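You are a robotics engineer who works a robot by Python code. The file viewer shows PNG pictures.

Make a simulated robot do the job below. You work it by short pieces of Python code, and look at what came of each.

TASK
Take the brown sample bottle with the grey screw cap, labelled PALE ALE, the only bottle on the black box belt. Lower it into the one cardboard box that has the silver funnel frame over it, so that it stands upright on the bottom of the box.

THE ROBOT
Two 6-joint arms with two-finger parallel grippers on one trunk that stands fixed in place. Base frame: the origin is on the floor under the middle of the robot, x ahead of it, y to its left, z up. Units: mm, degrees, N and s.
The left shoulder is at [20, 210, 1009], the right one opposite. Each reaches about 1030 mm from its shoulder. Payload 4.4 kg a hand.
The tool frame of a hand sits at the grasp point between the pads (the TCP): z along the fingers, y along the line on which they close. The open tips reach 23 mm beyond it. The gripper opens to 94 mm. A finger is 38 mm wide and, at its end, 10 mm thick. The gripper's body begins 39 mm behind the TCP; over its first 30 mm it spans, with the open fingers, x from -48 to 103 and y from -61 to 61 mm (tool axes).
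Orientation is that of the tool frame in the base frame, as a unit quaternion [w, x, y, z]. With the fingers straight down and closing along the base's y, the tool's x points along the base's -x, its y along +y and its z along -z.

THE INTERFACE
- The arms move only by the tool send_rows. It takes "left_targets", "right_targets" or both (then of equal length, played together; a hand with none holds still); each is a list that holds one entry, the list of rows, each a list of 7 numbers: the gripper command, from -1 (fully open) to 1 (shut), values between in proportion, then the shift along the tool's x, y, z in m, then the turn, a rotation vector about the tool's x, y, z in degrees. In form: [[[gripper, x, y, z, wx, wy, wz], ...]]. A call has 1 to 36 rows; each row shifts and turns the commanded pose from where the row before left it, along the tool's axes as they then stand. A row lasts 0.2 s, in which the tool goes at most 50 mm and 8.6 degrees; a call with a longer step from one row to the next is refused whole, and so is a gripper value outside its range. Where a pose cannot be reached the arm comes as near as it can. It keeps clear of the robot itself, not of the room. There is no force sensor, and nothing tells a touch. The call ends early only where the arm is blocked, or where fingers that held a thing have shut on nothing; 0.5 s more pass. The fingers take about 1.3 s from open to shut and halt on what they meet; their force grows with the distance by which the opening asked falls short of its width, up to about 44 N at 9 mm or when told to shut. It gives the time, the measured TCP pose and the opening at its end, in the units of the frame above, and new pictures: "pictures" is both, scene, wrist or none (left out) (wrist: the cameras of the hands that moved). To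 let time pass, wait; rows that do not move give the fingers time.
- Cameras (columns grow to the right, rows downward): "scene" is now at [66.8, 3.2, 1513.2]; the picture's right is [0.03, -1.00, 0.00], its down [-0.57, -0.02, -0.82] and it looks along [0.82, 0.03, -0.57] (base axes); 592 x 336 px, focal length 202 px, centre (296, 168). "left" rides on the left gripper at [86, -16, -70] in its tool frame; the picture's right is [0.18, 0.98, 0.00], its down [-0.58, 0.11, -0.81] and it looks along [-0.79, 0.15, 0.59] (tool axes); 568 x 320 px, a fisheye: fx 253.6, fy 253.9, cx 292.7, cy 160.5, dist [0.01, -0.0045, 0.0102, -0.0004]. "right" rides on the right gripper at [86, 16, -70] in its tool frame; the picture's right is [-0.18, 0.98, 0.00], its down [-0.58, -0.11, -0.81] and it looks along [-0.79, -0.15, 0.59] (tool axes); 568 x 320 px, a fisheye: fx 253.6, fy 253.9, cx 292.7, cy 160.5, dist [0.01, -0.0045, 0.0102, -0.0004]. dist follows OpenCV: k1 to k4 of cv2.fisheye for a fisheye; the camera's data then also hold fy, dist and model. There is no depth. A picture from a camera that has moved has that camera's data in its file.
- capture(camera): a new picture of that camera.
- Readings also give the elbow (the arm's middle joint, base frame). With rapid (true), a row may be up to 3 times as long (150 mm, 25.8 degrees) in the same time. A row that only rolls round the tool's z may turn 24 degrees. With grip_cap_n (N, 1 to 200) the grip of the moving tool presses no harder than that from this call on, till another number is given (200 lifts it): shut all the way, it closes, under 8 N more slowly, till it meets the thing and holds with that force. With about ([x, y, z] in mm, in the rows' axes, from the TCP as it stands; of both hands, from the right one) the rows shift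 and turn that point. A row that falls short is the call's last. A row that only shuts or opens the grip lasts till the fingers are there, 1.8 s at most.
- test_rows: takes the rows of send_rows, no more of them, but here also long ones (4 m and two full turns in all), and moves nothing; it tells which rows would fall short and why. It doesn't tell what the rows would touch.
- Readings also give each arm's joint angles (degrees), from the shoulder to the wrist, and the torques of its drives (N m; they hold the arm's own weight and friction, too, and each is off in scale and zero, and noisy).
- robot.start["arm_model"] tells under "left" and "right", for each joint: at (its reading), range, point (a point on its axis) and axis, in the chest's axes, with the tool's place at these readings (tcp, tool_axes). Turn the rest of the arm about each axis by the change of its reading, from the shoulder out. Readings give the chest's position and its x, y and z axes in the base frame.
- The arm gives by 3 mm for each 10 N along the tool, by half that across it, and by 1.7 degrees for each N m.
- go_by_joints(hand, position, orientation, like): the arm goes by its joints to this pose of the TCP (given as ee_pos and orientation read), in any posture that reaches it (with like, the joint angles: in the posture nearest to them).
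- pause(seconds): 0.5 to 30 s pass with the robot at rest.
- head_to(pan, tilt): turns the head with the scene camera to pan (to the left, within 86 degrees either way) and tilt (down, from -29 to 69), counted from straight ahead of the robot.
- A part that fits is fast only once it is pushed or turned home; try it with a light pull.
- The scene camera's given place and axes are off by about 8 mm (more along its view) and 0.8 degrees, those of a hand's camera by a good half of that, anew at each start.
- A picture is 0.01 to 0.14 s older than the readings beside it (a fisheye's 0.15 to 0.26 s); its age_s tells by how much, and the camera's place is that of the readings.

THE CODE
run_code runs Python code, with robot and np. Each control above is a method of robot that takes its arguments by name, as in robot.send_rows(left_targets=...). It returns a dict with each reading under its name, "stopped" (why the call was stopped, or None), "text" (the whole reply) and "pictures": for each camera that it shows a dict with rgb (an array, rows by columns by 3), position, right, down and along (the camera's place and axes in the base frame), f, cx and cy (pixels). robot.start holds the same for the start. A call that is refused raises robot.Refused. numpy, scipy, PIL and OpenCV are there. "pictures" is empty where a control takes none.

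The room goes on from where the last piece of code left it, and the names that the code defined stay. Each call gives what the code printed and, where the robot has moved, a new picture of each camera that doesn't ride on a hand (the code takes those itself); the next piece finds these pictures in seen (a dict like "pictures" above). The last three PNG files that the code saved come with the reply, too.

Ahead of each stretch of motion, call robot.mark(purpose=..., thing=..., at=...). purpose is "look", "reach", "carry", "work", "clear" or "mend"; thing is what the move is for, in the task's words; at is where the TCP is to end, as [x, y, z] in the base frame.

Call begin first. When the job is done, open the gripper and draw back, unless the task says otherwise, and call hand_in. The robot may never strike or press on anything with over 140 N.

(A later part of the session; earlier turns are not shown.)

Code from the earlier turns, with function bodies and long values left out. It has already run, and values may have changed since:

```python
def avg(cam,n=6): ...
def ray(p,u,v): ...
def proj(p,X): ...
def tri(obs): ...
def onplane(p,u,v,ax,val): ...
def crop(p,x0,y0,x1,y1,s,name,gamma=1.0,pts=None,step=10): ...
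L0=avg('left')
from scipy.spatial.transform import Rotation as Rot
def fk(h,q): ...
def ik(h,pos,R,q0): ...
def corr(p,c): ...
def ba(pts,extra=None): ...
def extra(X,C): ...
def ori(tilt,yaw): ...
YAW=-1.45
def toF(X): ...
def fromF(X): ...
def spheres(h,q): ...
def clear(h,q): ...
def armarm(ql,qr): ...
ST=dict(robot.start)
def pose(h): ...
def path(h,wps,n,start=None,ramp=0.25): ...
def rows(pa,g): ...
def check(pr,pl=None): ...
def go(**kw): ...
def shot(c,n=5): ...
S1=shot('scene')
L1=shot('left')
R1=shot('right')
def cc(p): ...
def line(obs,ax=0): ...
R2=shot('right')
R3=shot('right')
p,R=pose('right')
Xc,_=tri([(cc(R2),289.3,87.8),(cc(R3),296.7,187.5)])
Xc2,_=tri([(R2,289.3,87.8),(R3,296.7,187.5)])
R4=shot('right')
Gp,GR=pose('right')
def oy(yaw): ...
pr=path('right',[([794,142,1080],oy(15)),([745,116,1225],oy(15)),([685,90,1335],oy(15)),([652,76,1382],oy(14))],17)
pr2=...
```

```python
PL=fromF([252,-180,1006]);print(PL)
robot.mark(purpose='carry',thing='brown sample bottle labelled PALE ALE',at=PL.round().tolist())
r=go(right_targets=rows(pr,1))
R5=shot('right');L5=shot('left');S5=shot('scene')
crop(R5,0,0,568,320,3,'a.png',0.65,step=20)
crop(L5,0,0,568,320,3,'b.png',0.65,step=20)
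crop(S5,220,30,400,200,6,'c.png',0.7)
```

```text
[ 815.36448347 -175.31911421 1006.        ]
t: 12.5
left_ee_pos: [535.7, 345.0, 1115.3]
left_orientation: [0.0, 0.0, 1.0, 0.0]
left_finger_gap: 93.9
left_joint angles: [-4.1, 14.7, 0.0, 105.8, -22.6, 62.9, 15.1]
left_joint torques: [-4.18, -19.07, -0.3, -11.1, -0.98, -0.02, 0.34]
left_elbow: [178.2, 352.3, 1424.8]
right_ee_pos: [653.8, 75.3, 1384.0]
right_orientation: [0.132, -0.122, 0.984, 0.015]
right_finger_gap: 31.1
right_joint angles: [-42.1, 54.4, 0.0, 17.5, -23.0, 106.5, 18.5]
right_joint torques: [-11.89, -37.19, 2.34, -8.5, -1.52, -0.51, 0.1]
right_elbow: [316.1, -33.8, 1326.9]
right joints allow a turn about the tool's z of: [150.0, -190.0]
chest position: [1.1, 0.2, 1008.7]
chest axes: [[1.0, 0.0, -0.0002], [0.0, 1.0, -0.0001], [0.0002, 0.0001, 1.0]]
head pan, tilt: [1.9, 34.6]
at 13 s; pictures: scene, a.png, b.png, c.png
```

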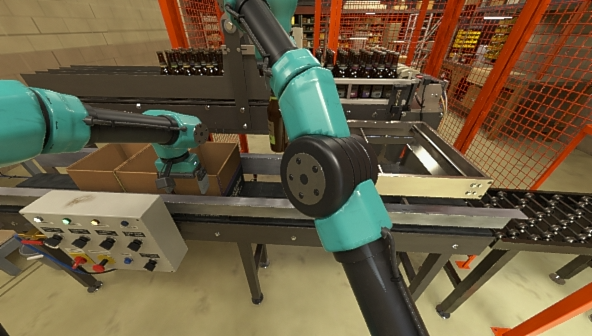

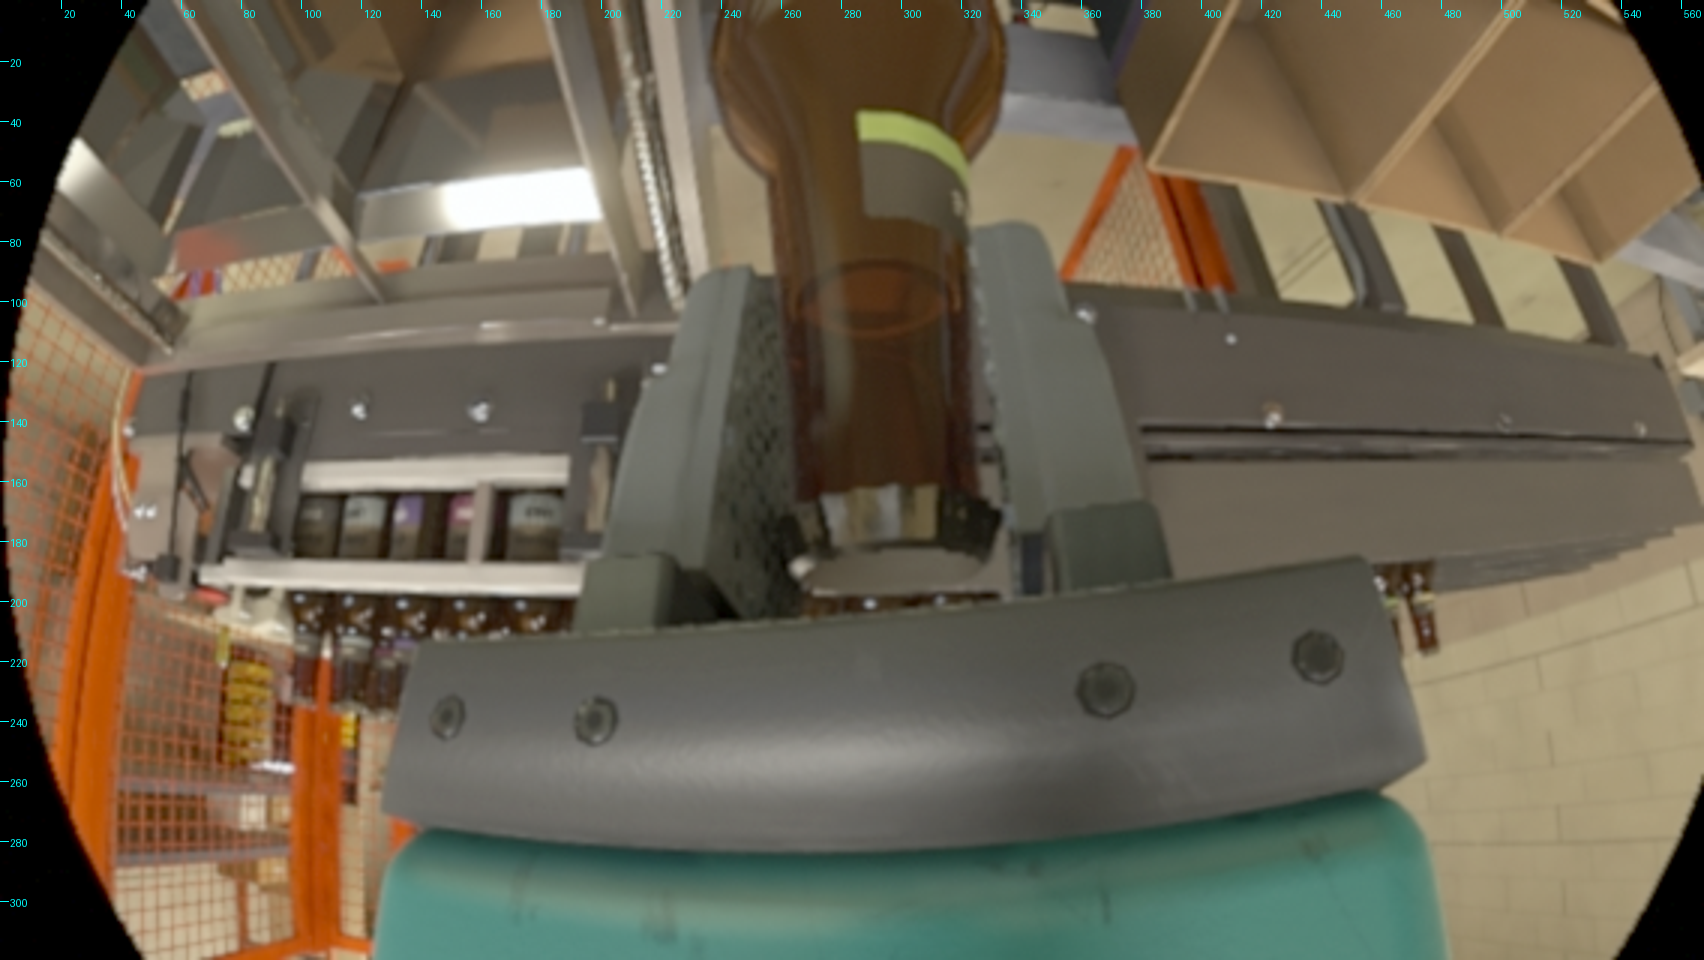

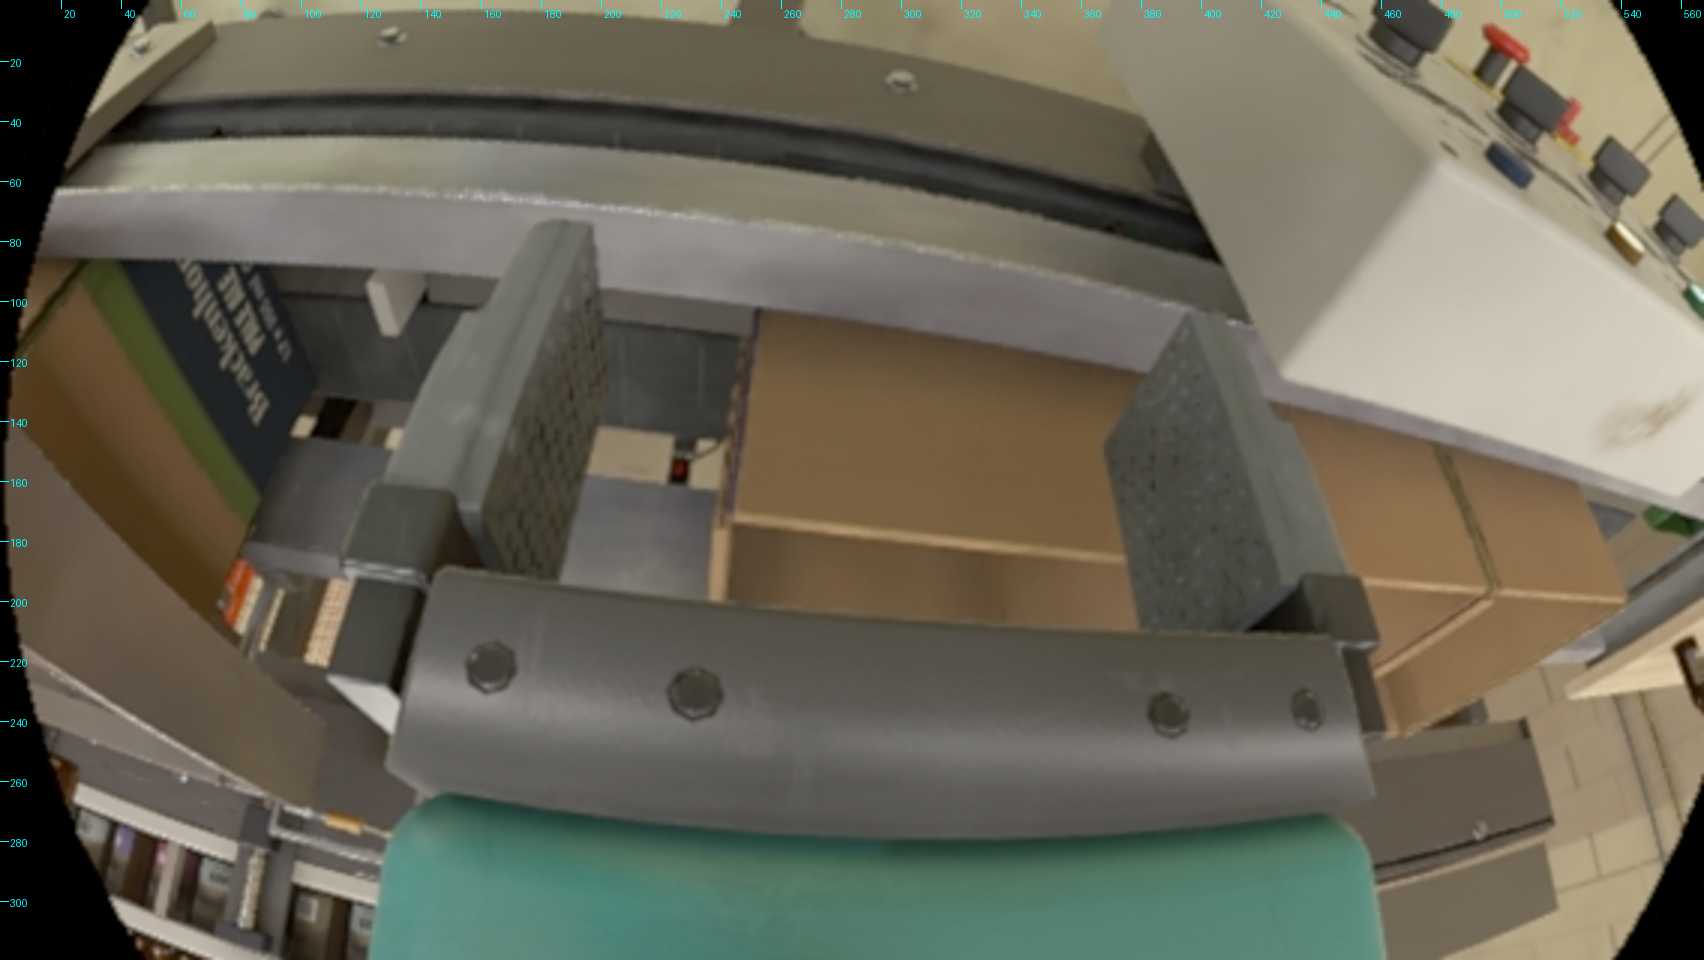

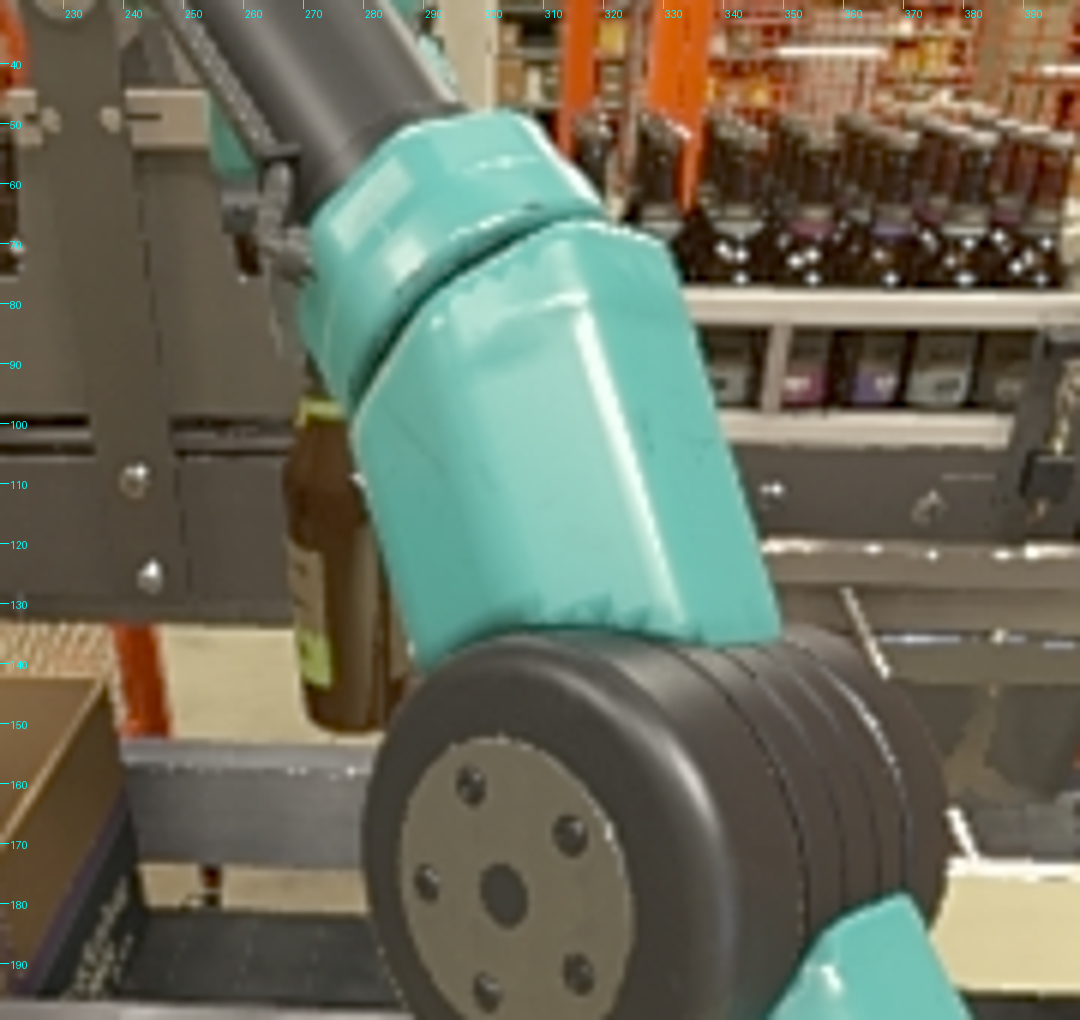

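```python
b=onplane(cc(S5),278,151.5,0,622);print('base',b)
print('ffr',toF(tri([(cc(R1),252.5,97),(cc(R5),138,27.5)])[0]),'fur',toF(tri([(cc(R1),239.5,144),(cc(R5),118.5,66)])[0]),'divf',toF(tri([(cc(R1),245,186),(cc(R5),127,100)])[0]))
print('lw top',line([(S1,315.8,125),(S1,318,170),(R1,356.3,188),(R1,368,30),(R5,181,0),(R5,211,103)]))
assert b[2]>1160
pr2=path('right',[([654,20,1386],oy(11)),([672,-90,1386],oy(4)),([705,-164,1362],oy(-1)),([750,-174,1295],oy(YAW)),([778,-175,1215],oy(YAW))],18)
t=robot.test_rows(right_targets=rows(pr2,1))['text'];print(t)
check(pr2)
assert 'every row' in t
r=go(right_targets=rows(pr2,1))
R6=shot('right');S6=shot('scene');L6=shot('left')
crop(R6,0,0,568,320,3,'a.png',0.65,step=20)
crop(S6,260,50,440,220,6,'c.png',0.7)
```

```text
base [ 622.    74.  1178.2]
ffr [ 324.64443138 -242.66271484  968.9       ] fur [ 337.2036305  -260.65066963 1073.2       ] divf [ 429.36264532 -277.6240602  1101.3       ]
lw top (array([ -63.4, 1124.8]), array([ 1.5, -0.2,  0.9, -1.5, -1.1,  0.3]))
every row is in reach
[ 654.   75. 1384.] [-42.  53.   0.  21. -23. 105.  19.] 0.0 [(221, 'fing', 'left'), (235, 'fing', 'near')] 155
[ 654.   72. 1384.] [-42.  52.   0.  23. -23. 104.  20.] 0.0 [(220, 'fing', 'left'), (235, 'fing', 'near')] 157
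[ 654.   62. 1385.] [-41.  49.   0.  28. -23. 102.  21.] 0.0 [(220, 'fing', 'left'), (235, 'fing', 'near')] 165
[ 654.   45. 1385.] [-41.  47.   0.  32. -23.  99.  21.] 0.0 [(221, 'fing', 'left'), (235, 'fing', 'near')] 178
[ 654.   21. 1386.] [-39.  43.   0.  37. -23.  97.  22.] 0.0 [(222, 'fing', 'left'), (236, 'fing', 'lw')] 196
[ 656.   -9. 1386.] [-37.  41.   0.  41. -23.  96.  23.] 0.0 [(223, 'fing', 'left'), (232, 'fing', 'near')] 222
[ 660.  -39. 1386.] [-35.  39.   0.  43. -24.  95.  23.] 0.0 [(221, 'fing', 'left'), (233, 'fing', 'near')] 250
[ 667.  -69. 1386.] [-33.  38.   0.  44. -24.  95.  22.] 0.0 [(222, 'fing', 'left'), (235, 'fing', 'lw')] 278
[ 674.  -97. 1386.] [-31.  37.   0.  43. -24.  95.  22.] 0.0 [(225, 'fing', 'left'), (234, 'fing', 'lw')] 298
[ 684. -130. 1380.] [-28.  37.   0.  43. -25.  95.  21.] 0.0 [(228, 'fing', 'left'), (229, 'fing', 'lw')] 299
[ 697. -157. 1369.] [-26.  37.   0.  43. -25.  94.  21.] 0.0 [(223, 'fing', 'lw'), (228, 'fing', 'left')] 299
[ 712. -167. 1354.] [-24.  39.   0.  42. -25.  93.  20.] 0.0 [(211, 'fing', 'lw'), (219, 'fing', 'left')] 299
[ 731. -172. 1328.] [-22.  40.   0.  43. -24.  90.  19.] 0.0 [(187, 'fing', 'lw'), (199, 'fing', 'left')] 299
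[ 748. -174. 1298.] [-21.  41.   0.  44. -24.  87.  20.] 0.0 [(160, 'fing', 'lw'), (170, 'fing', 'div')] 299
[ 761. -175. 1270.] [-20.  42.   0.  47. -24.  83.  20.] 0.0 [(134, 'fing', 'lw'), (143, 'fing', 'div')] 299
[ 770. -175. 1246.] [-19.  43.   0.  49. -24.  80.  20.] 0.0 [(113, 'fing', 'lw'), (121, 'fing', 'div')] 299
[ 775. -175. 1229.] [-18.  43.   0.  51. -24.  78.  21.] 0.0 [(99, 'fing', 'lw'), (105, 'fing', 'div')] 299
[ 777. -175. 1219.] [-18.  43.   0.  53. -25.  76.  21.] 0.0 [(91, 'fing', 'lw'), (95, 'fing', 'div')] 299
[ 778. -175. 1215.] [-18.  43.   0.  53. -25.  76.  21.] 0.0 [(88, 'fing', 'lw'), (92, 'fing', 'div')] 299
t: 16.8
left_ee_pos: [535.6, 344.9, 1115.4]
left_orientation: [0.0, 0.0, 1.0, 0.0]
left_finger_gap: 93.9
left_joint angles: [-4.1, 14.7, 0.0, 105.8, -22.6, 62.9, 15.1]
left_joint torques: [-4.44, -19.7, -0.01, -12.0, -0.83, -0.1, 0.16]
left_elbow: [178.2, 352.3, 1424.8]
right_ee_pos: [778.3, -175.8, 1213.9]
right_orientation: [0.131, 0.012, 0.991, -0.002]
right_finger_gap: 31.1
right_joint angles: [-17.8, 43.3, 0.0, 53.2, -24.5, 75.8, 21.0]
right_joint torques: [-13.29, -36.26, 2.44, -11.28, -1.82, -0.66, 0.08]
right_elbow: [352.1, -217.9, 1336.6]
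right joints allow a turn about the tool's z of: [150.0, -190.0]
chest position: [0.9, 0.1, 1008.7]
chest axes: [[1.0, 0.0, 0.0], [0.0, 1.0, 0.0], [0.0, 0.0, 1.0]]
head pan, tilt: [1.9, 34.6]
at 17 s; pictures: scene, a.png, c.png
```

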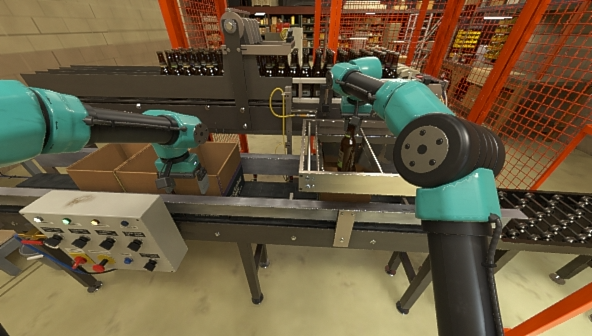

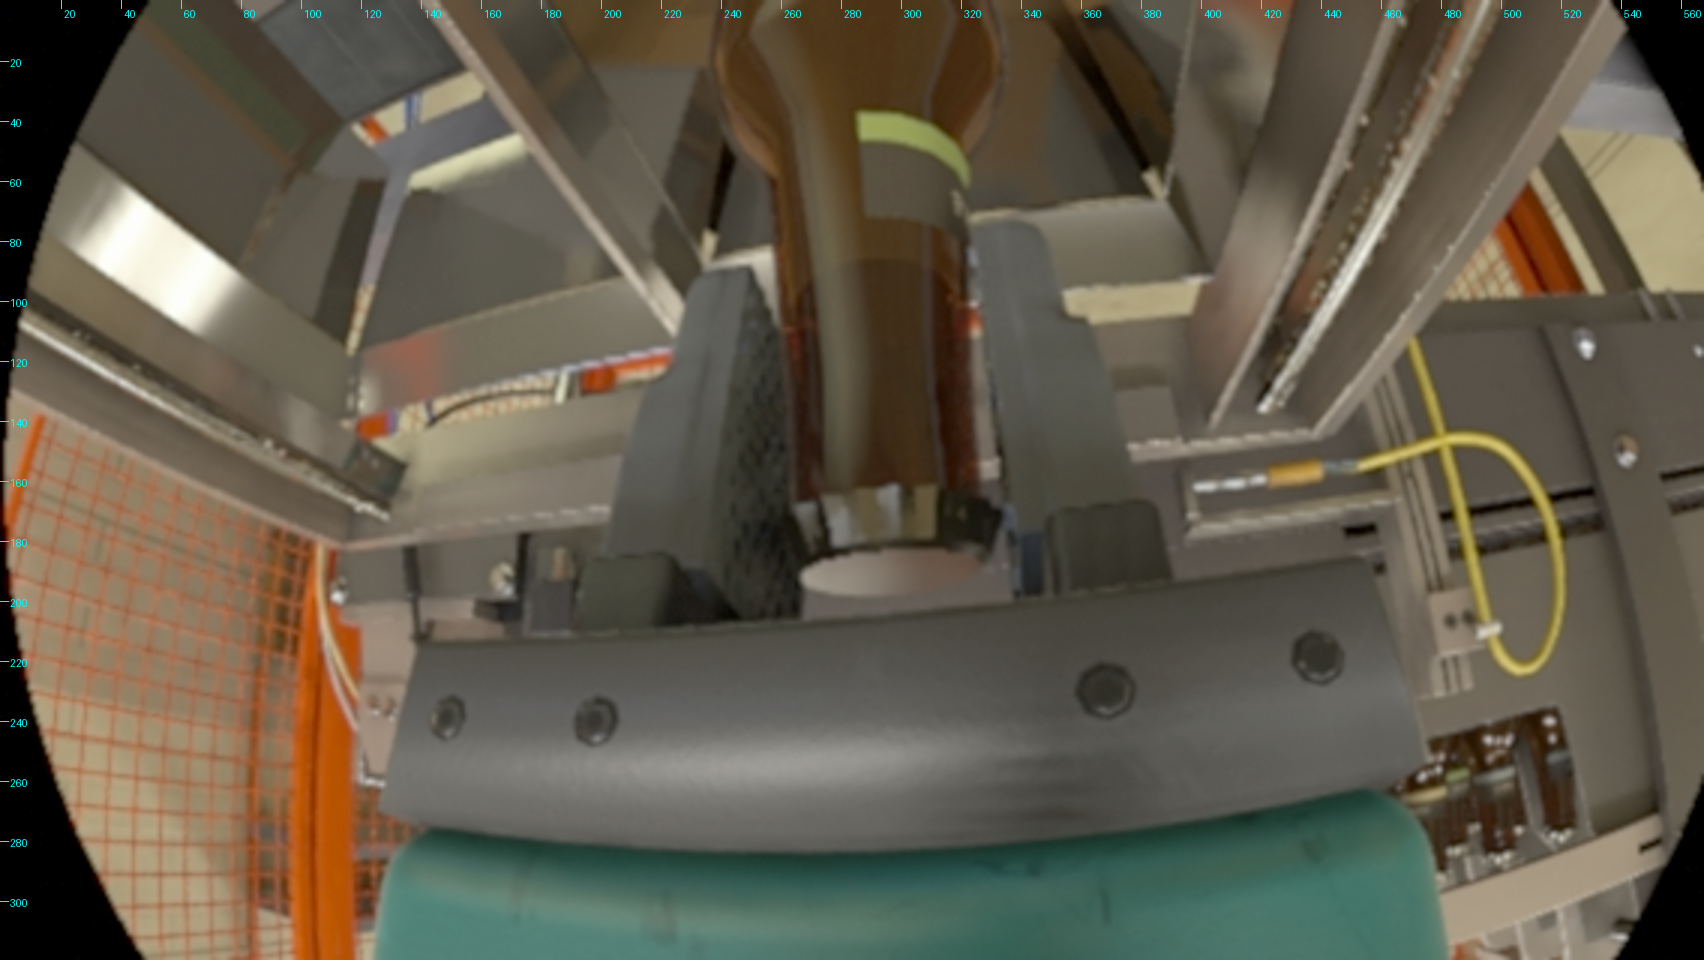

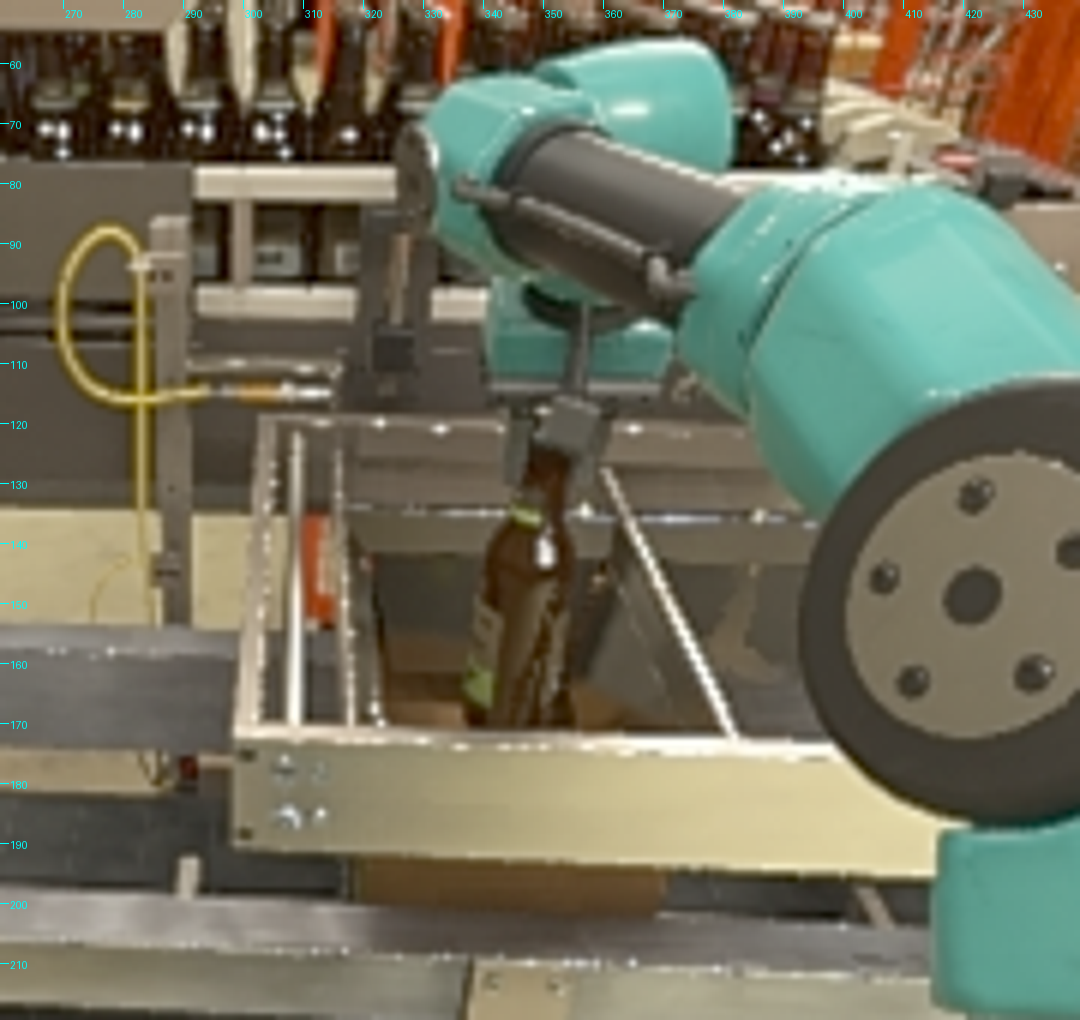

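```python
print('lw top',line([(S1,315.8,125),(S1,318,170),(R1,356.3,188),(R1,368,30),(R5,181,0),(R5,211,103),(R6,464,2),(R6,404,139)]))
print('div top',line([(S1,361,130),(S1,381.5,172),(R1,245,186),(R1,135,0),(R1,190,101),(R6,148,2),(R6,222,105),(R5,127,100),(R5,60,2)]))
print('lw low',line([(R6,396,15),(R6,389,65),(R1,333,5),(R1,338,100)]))
print('div low',line([(R6,200,42),(R6,232,88),(R1,172.5,25),(R1,208,92),(S1,362,147),(S1,369,163)]))
print('ful',toF(tri([(cc(R1),339,133),(cc(R6),388.5,65)])[0]))
print('rflap far low',toF(tri([(cc(R1),246.5,93),(cc(R5),133,26),(cc(S1),356,163)])[0]))
for y in (-178,-182,-186):
    PLx=fromF([255,y,1004]);q,e=ik('right',PLx,oy(YAW),ST['right_joint angles'])
    p_,R_,Pj,A=fk('right',q); w=Pj[4]+A[4]*((Pj[5]-Pj[4])@A[4])
    print(PLx.round(),q.round(),clear('right',q),toF(Pj[5]).round(),toF(w).round(),toF(Pj[5]+(w-Pj[5])*1.45).round())
```

```text
lw top (array([ -63.6, 1123.9]), array([ 1.4, -0.3,  0.6, -1.8, -0.9,  0.5, -1.1,  1.6]))
div top (array([-279.1, 1097.2]), array([-0.1,  0.4,  2.8, -1. ,  1.5, -2.8, -0.5,  0.1, -0.4]))
lw low (array([ -87.6, 1069.5]), array([ 0.5, -0.5, -1.1,  1.1]))
div low (array([-318.5,  981.1]), array([ 4.5,  1.9,  0.1, -1.4, -3. , -2.2]))
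ful [ 332.88160946  -89.90536183 1074.9       ]
rflap far low [ 319.41567133 -257.39974535  964.5       ]
[ 818. -173. 1004.] [-12.  52.   0.  67. -29.  53.  26.] [(12, 'wr', 'lw'), (15, 'body', 'lflap'), (16, 'fing', 'lflap')] [ 208. -178. 1175.] [ 178. -114. 1166.] [ 164.  -86. 1162.]
[ 818. -177. 1004.] [-11.  52.   0.  67. -29.  53.  26.] [(15, 'wr', 'lw'), (17, 'body', 'rflap'), (18, 'fing', 'rflap')] [ 208. -182. 1175.] [ 178. -118. 1166.] [ 165.  -90. 1163.]
[ 818. -181. 1004.] [-11.  52.   0.  67. -29.  53.  26.] [(13, 'body', 'rflap'), (14, 'fing', 'rflap'), (17, 'wr', 'lw')] [ 208. -186. 1175.] [ 179. -122. 1166.] [ 165.  -93. 1163.]
at 17 s; pictures: none, as the robot has not moved
```

```python
Xb,e=tri([(cc(R3),115.5,53),(cc(R2),134,35),(cc(L1),105,127)]);print('box corner',Xb,e,toF(Xb))
print('bottle base at start',Gp[2]-(1384-b[2]))
PL=np.array([815,-176,1022.])
pr=path('right',[([803,-176,1135],oy(YAW)),([814,-176,1070],oy(YAW)),(PL,oy(YAW))],13,ramp=.35)
check(pr)
robot.mark(purpose='carry',thing='brown sample bottle labelled PALE ALE',at=[815,-176,1007])
assert Xb[2]<808
r=go(right_targets=rows(pr,1))
R7=shot('right');S7=shot('scene')
crop(R7,0,0,568,320,3,'a.png',0.55,step=20)
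crop(S7,260,80,440,220,6,'c.png',0.7)
```

```text
box corner [915.8 -82.5 799. ] [1.1, 0.6, 0.5] [350.05460784 -84.66912974 799.        ]
bottle base at start 795.5
[ 778. -176. 1214.] [-18.  43.   0.  53. -24.  76.  21.] 0.0 [(88, 'fing', 'lw'), (91, 'fing', 'div')] 299
[ 779. -176. 1212.] [-18.  43.   0.  53. -24.  76.  21.] 0.0 [(86, 'fing', 'lw'), (89, 'fing', 'div')] 299
[ 782. -176. 1204.] [-18.  44.   0.  53. -25.  75.  21.] 0.0 [(81, 'fing', 'lw'), (82, 'fing', 'div')] 299
[ 786. -176. 1192.] [-17.  44.   0.  54. -25.  74.  21.] 0.0 [(72, 'fing', 'div'), (72, 'fing', 'lw')] 299
[ 792. -176. 1175.] [-17.  45.   0.  55. -25.  72.  21.] 0.0 [(59, 'fing', 'div'), (62, 'fing', 'lw')] 299
[ 798. -176. 1154.] [-16.  46.   0.  57. -25.  69.  22.] 0.0 [(44, 'fing', 'div'), (54, 'fing', 'lw')] 299
[ 804. -176. 1131.] [-15.  47.   0.  58. -26.  67.  22.] 0.0 [(34, 'fing', 'div'), (51, 'fing', 'lw')] 299
[ 809. -176. 1108.] [-14.  48.   0.  59. -26.  64.  23.] 0.0 [(32, 'fing', 'div'), (36, 'fing', 'lflap')] 299
[ 813. -176. 1086.] [-14.  49.   0.  61. -26.  62.  23.] 0.0 [(22, 'fing', 'lflap'), (23, 'fing', 'rflap')] 299
[ 814. -176. 1063.] [-13.  49.   0.  63. -27.  59.  24.] 0.0 [(19, 'fing', 'lflap'), (19, 'fing', 'rflap')] 299
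[ 815. -176. 1045.] [-13.  50.   0.  65. -28.  57.  25.] 0.0 [(19, 'fing', 'lflap'), (19, 'fing', 'rflap')] 299
[ 815. -176. 1032.] [-12.  50.   0.  66. -28.  56.  25.] 0.0 [(19, 'fing', 'lflap'), (19, 'fing', 'rflap')] 299
[ 815. -176. 1025.] [-12.  51.   0.  66. -28.  55.  26.] 0.0 [(19, 'body', 'lflap'), (19, 'fing', 'lflap')] 299
[ 815. -176. 1022.] [-12.  51.   0.  67. -28.  55.  26.] 0.0 [(18, 'body', 'lflap'), (19, 'body', 'rflap')] 299
t: 19.6
left_ee_pos: [535.6, 344.9, 1115.4]
left_orientation: [0.0, 0.0, 1.0, 0.0]
left_finger_gap: 93.9
left_joint angles: [-4.1, 14.7, 0.0, 105.8, -22.6, 62.9, 15.1]
left_joint torques: [-4.07, -19.92, -0.21, -11.34, -0.85, -0.1, 0.19]
left_elbow: [178.2, 352.3, 1424.8]
right_ee_pos: [815.8, -176.8, 1021.3]
right_orientation: [0.133, 0.011, 0.991, -0.007]
right_finger_gap: 31.1
right_joint angles: [-12.2, 50.8, 0.0, 66.4, -28.8, 54.7, 26.0]
right_joint torques: [-15.0, -40.27, 2.59, -11.65, -1.53, -0.34, 0.02]
right_elbow: [398.6, -224.4, 1284.0]
right joints allow a turn about the tool's z of: [140.0, -190.0]
chest position: [1.0, 0.1, 1008.7]
chest axes: [[1.0, 0.0, -0.0001], [0.0, 1.0, 0.0], [0.0001, 0.0, 1.0]]
head pan, tilt: [1.9, 34.6]
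at 20 s; pictures: scene, a.png, c.png
```

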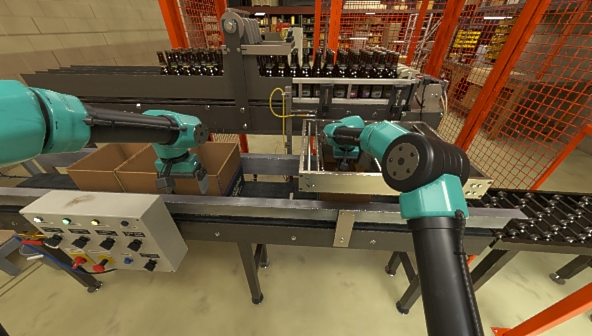

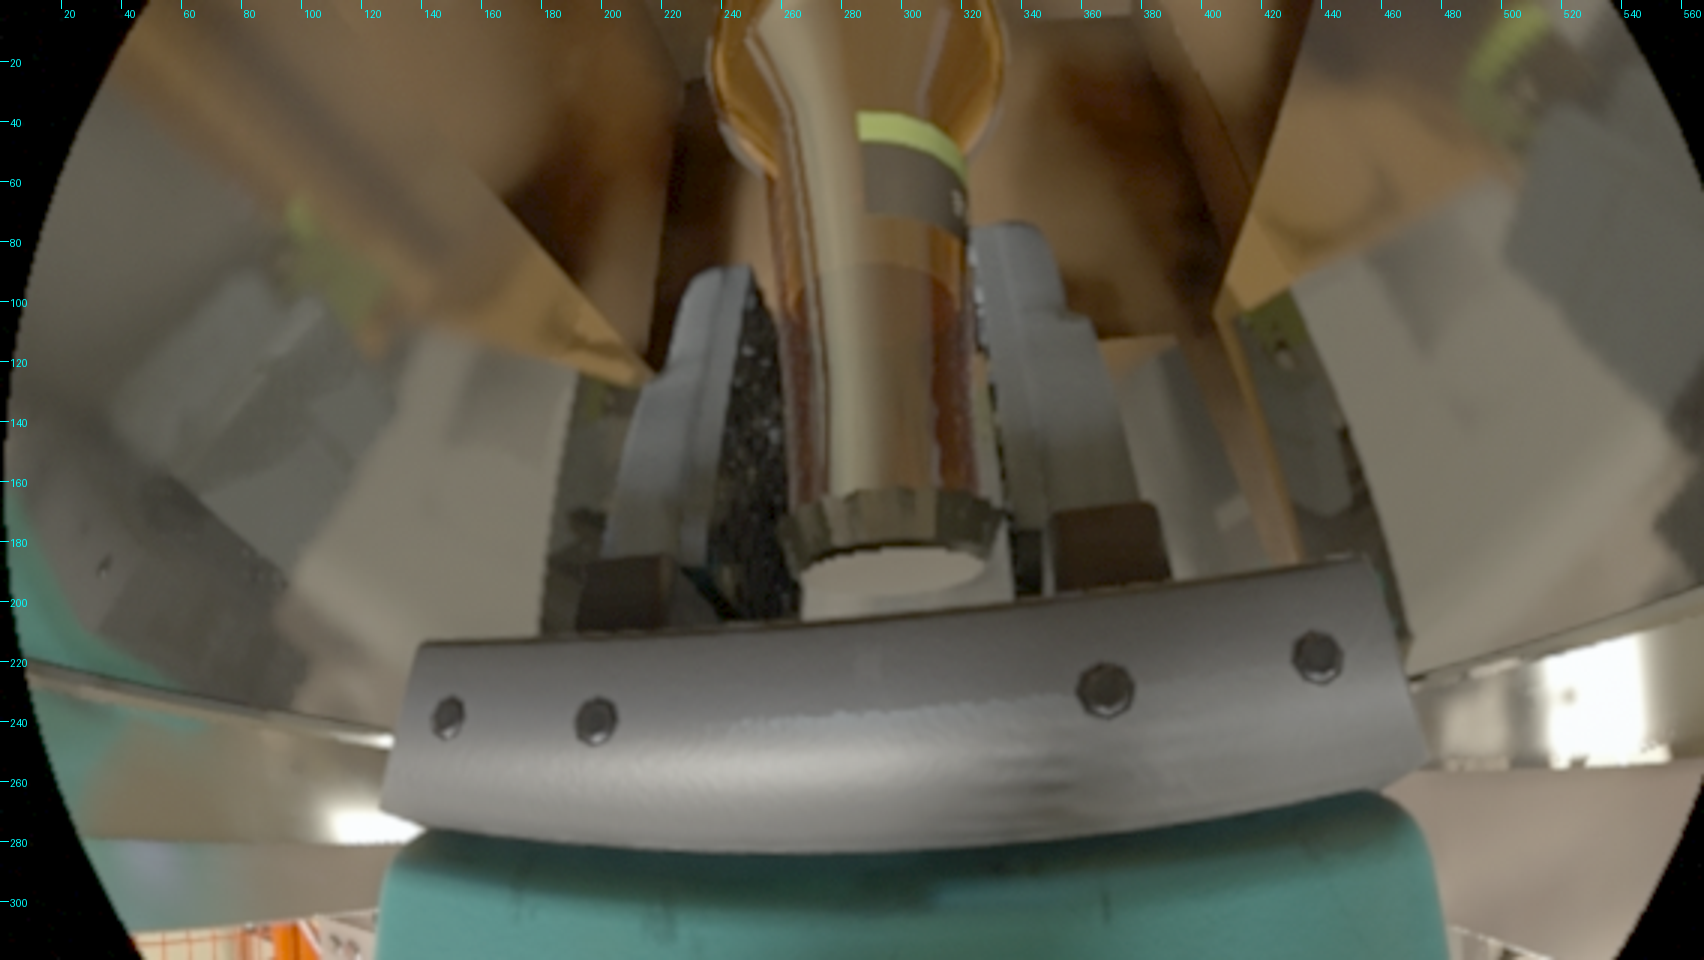

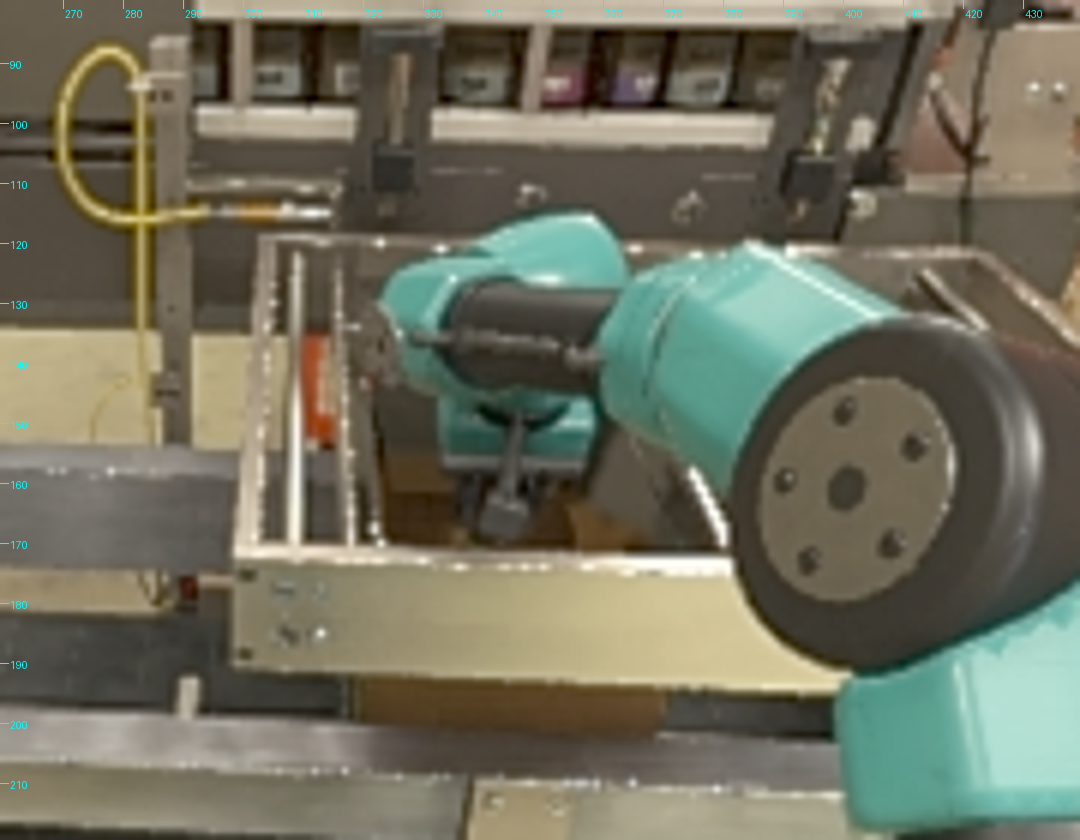

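```python
def tq(n=8):
    v=[robot.capture(camera='right').get('right_joint torques') for _ in range(n)]
    return np.array(ST['right_joint torques']) if v[0] is None else np.mean(v,0)
T0=tq();print(T0.round(2))
def down(d,n):
    p,R=pose('right'); v=R.T@np.array([0,0,-d/n])/1000
    r=robot.send_rows(right_targets=[[[1,*map(float,v),0,0,0]]*n]);ST.update(r)
    T=tq();print(d,r['stopped'],r['right_ee_pos'],r['right_orientation'],r['right_finger_gap'],(T-T0).round(2));return T-T0,p[2]-r['right_ee_pos'][2]
for d,n in [(9,3),(4,2),(3,1),(3,1)]:
    dT,dz=down(d,n)
    if dT[1]>3.5 or dz<d-2: break
R8=shot('right')
crop(R8,0,0,568,320,3,'a.png',0.55,step=20)
```

```text
[-1.500e+01 -4.027e+01  2.590e+00 -1.165e+01 -1.530e+00 -3.400e-01
  2.000e-02]
9 None [814.5, -175.1, 1013.9] [0.133, 0.011, 0.991, -0.007] 31.1 [ 0.83  0.35 -0.06  0.83 -0.09 -0.09 -0.02]
4 None [815.6, -175.3, 1011.9] [0.131, 0.011, 0.991, -0.006] 31.1 [ 1.67  4.55 -0.37  2.27  0.42 -0.29 -0.01]
at 21 s; pictures: scene, a.png
```

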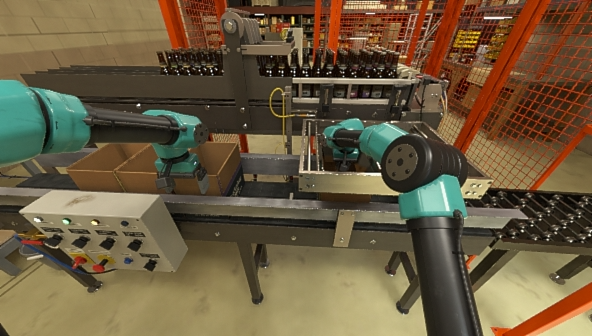

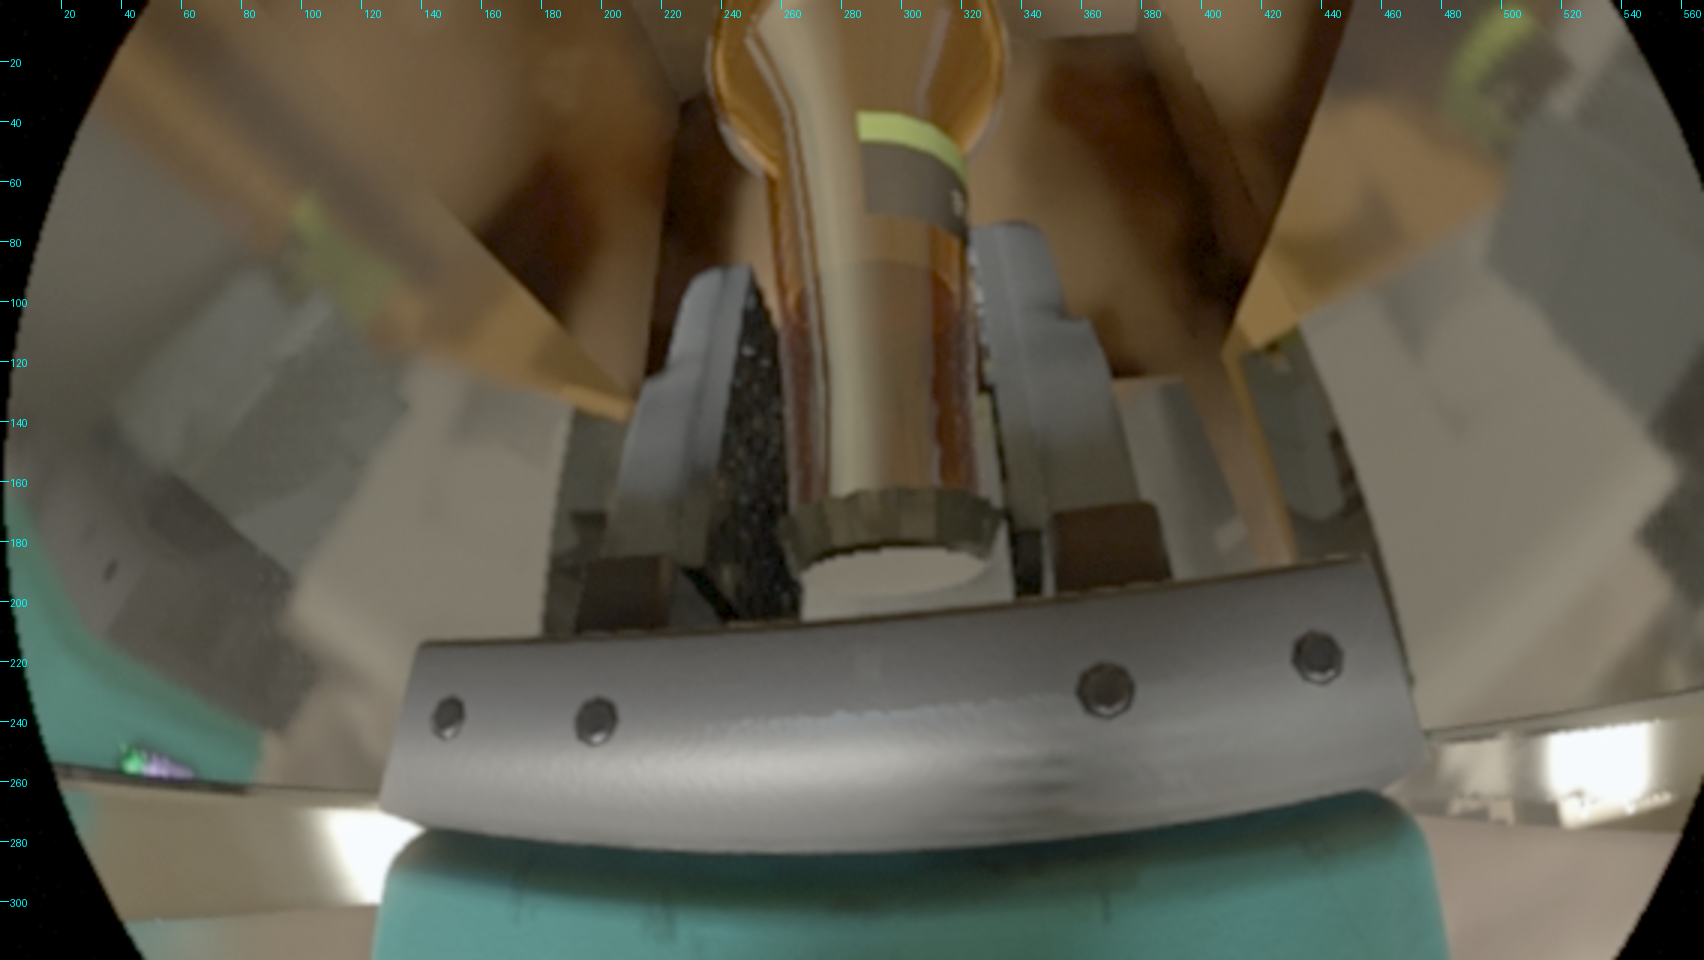

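```python
robot.mark(purpose='clear',thing='brown sample bottle labelled PALE ALE',at=[690,-178,1265])
r=go(right_targets=[[[-0.3,0,0,0,0,0,0]]])
R9=shot('right')
crop(R9,0,0,568,320,3,'a.png',0.55,step=20)
p,R=pose('right')
pr=path('right',[(p+[-4,0,65],R),([790,-177,1170],ori(13,YAW)),([745,-178,1238],ori(7,YAW)),([690,-178,1265],ori(2,YAW))],14)
check(pr)
```

```text
t: 22.0
left_ee_pos: [535.5, 345.0, 1115.4]
left_orientation: [0.0, 0.0, 1.0, 0.0]
left_finger_gap: 93.9
left_joint angles: [-4.1, 14.7, 0.0, 105.8, -22.6, 62.9, 15.1]
left_joint torques: [-4.3, -18.94, 0.24, -11.22, -0.91, -0.02, 0.14]
left_elbow: [178.2, 352.3, 1424.8]
right_ee_pos: [815.2, -176.6, 1010.8]
right_orientation: [0.134, 0.01, 0.991, -0.006]
right_finger_gap: 61.3
right_joint angles: [-11.8, 51.2, 0.0, 67.5, -29.2, 53.2, 26.4]
right_joint torques: [-13.11, -35.87, 2.03, -8.53, -1.23, -0.33, 0.12]
right_elbow: [403.1, -225.2, 1278.7]
right joints allow a turn about the tool's z of: [140.0, -190.0]
chest position: [0.9, 0.1, 1008.7]
chest axes: [[1.0, 0.0, 0.0], [0.0, 1.0, 0.0], [0.0, 0.0, 1.0]]
head pan, tilt: [1.9, 34.6]
[ 815. -177. 1011.] [-12.  51.   0.  68. -29.  53.  26.] 0.0 [(18, 'body', 'lflap'), (18, 'body', 'rflap')] 299
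[ 815. -177. 1015.] [-12.  51.   0.  67. -29.  54.  26.] 0.0 [(18, 'body', 'lflap'), (18, 'body', 'rflap')] 299
[ 815. -177. 1028.] [-12.  50.   0.  66. -29.  55.  26.] 0.0 [(19, 'fing', 'lflap'), (19, 'fing', 'rflap')] 299
[ 814. -177. 1049.] [-13.  50.   0.  65. -28.  57.  25.] 0.0 [(19, 'fing', 'lflap'), (19, 'fing', 'rflap')] 299
[ 811. -177. 1079.] [-14.  49.   0.  63. -27.  61.  24.] 0.0 [(20, 'fing', 'rflap'), (21, 'fing', 'lflap')] 299
[ 807. -177. 1108.] [-14.  48.   0.  60. -26.  65.  23.] 0.0 [(31, 'fing', 'div'), (36, 'fing', 'lflap')] 299
[ 800. -177. 1138.] [-15.  47.   0.  57. -25.  69.  22.] 0.0 [(35, 'fing', 'div'), (52, 'fing', 'lw')] 299
[ 792. -177. 1165.] [-16.  46.   0.  54. -24.  73.  21.] 0.0 [(50, 'fing', 'div'), (59, 'fing', 'lw')] 299
[ 781. -177. 1191.] [-17.  45.   0.  52. -23.  78.  20.] 0.0 [(70, 'fing', 'div'), (73, 'fing', 'lw')] 299
[ 765. -178. 1216.] [-18.  44.   0.  50. -22.  83.  20.] 0.0 [(91, 'fing', 'lw'), (92, 'fing', 'div')] 299
[ 747. -178. 1237.] [-19.  43.   0.  49. -21.  87.  20.] 0.0 [(107, 'fing', 'lw'), (110, 'fing', 'div')] 299
[ 725. -178. 1251.] [-19.  40.   0.  51. -21.  90.  20.] 0.0 [(120, 'fing', 'lw'), (124, 'fing', 'div')] 299
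[ 706. -178. 1260.] [-20.  38.   0.  54. -20.  91.  21.] 0.0 [(127, 'fing', 'lw'), (132, 'fing', 'div')] 299
[ 694. -178. 1264.] [-20.  37.   0.  56. -20.  92.  22.] 0.0 [(131, 'fing', 'lw'), (135, 'fing', 'div')] 299
[ 690. -178. 1265.] [-21.  36.   0.  57. -20.  92.  22.] 0.0 [(132, 'fing', 'lw'), (136, 'fing', 'div')] 299
at 22 s; pictures: scene, a.png
```

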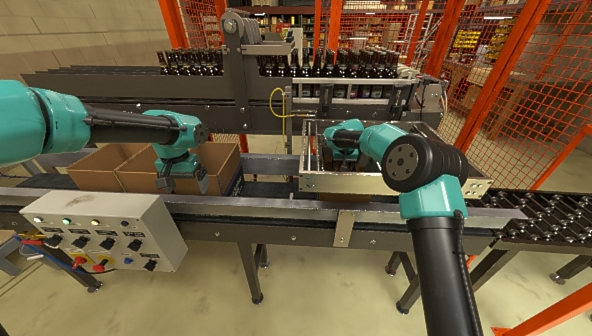

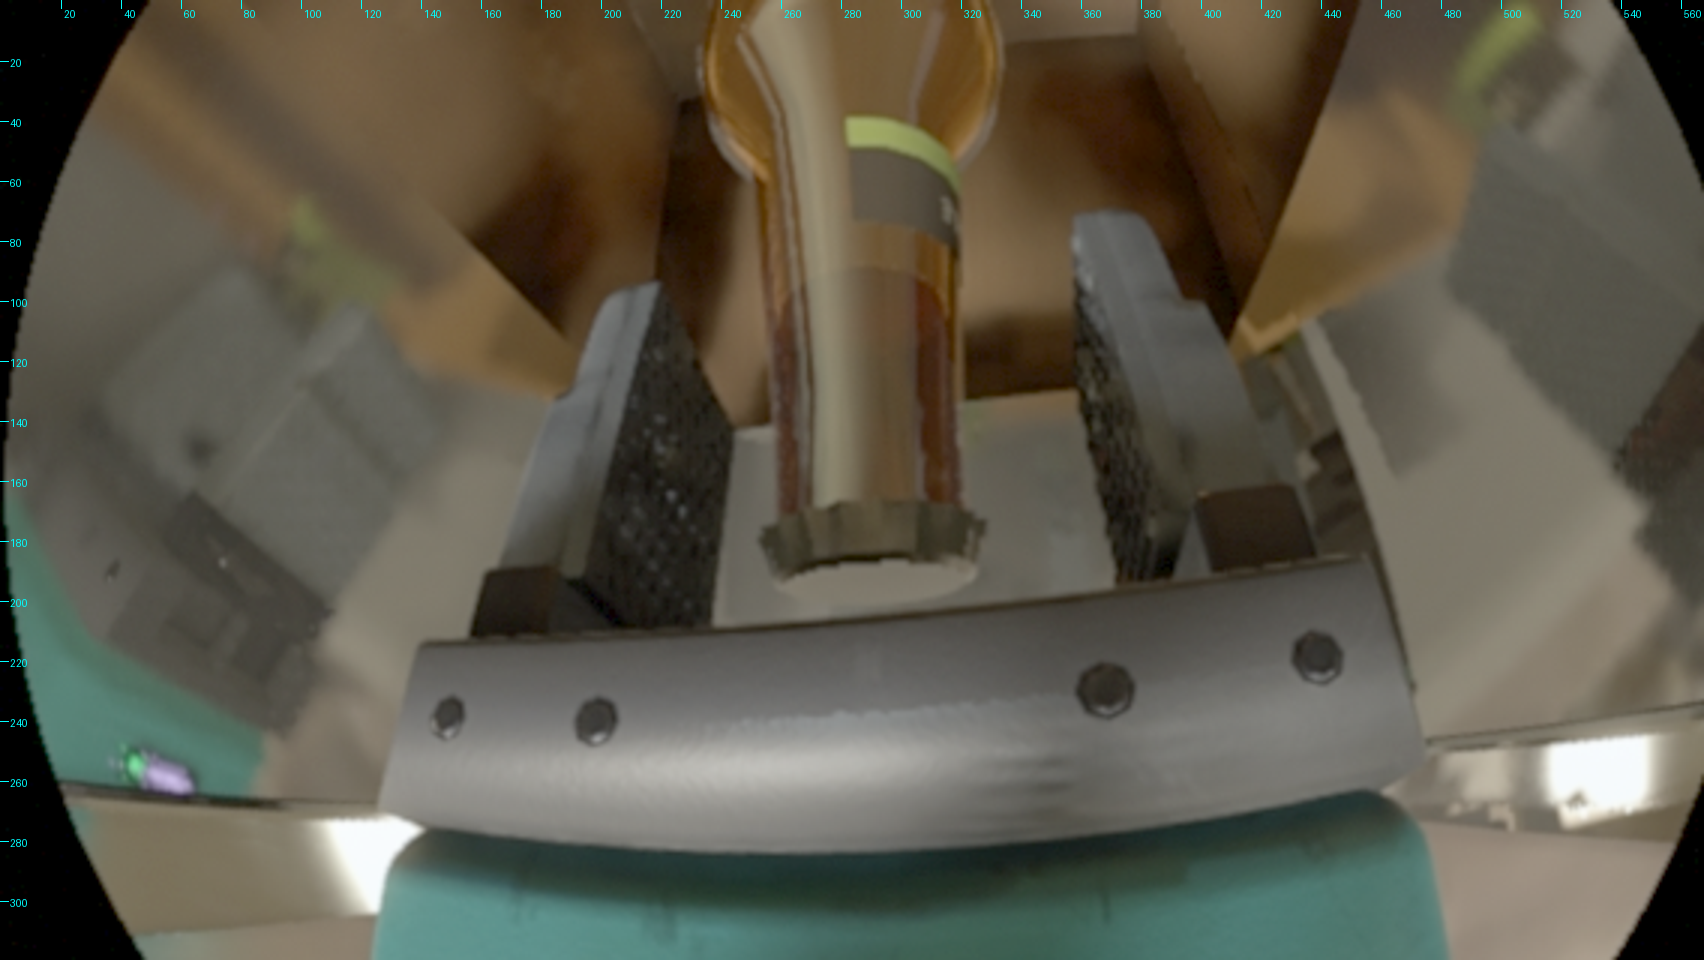

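```python
rw=rows(pr,-0.3)
for i in range(8,len(rw[0])): rw[0][i][0]=-1.0
robot.mark(purpose='clear',thing='brown sample bottle labelled PALE ALE',at=[690,-178,1265])
r=go(right_targets=rw)
R10=shot('right');S10=shot('scene');L10=shot('left')
crop(R10,0,0,568,320,3,'a.png',0.6,[proj(cc(R10),[811,-177,1033]),proj(cc(R10),[811,-177,805])],step=20)
crop(S10,200,90,510,240,5,'b.png',0.7)
crop(L10,0,0,568,320,3,'c.png',0.65,step=20)
```

```text
t: 25.1
left_ee_pos: [535.4, 345.0, 1115.5]
left_orientation: [0.0, 0.0, 1.0, 0.0]
left_finger_gap: 93.9
left_joint angles: [-4.1, 14.7, 0.0, 105.8, -22.6, 62.9, 15.1]
left_joint torques: [-4.14, -18.98, -0.15, -11.1, -1.06, -0.09, 0.29]
left_elbow: [178.2, 352.3, 1424.8]
right_ee_pos: [690.1, -175.0, 1263.0]
right_orientation: [0.02, 0.012, 1.0, 0.002]
right_finger_gap: 93.9
right_joint angles: [-20.6, 36.3, 0.0, 57.1, -19.3, 91.5, 21.9]
right_joint torques: [-10.88, -27.3, 2.46, -8.76, -1.15, 0.02, 0.04]
right_elbow: [309.4, -229.0, 1378.5]
right joints allow a turn about the tool's z of: [150.0, -190.0]
chest position: [0.9, 0.1, 1008.7]
chest axes: [[1.0, 0.0, 0.0001], [0.0, 1.0, 0.0], [-0.0001, 0.0, 1.0]]
head pan, tilt: [1.9, 34.6]
at 25 s; pictures: scene, a.png, b.png, c.png
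```

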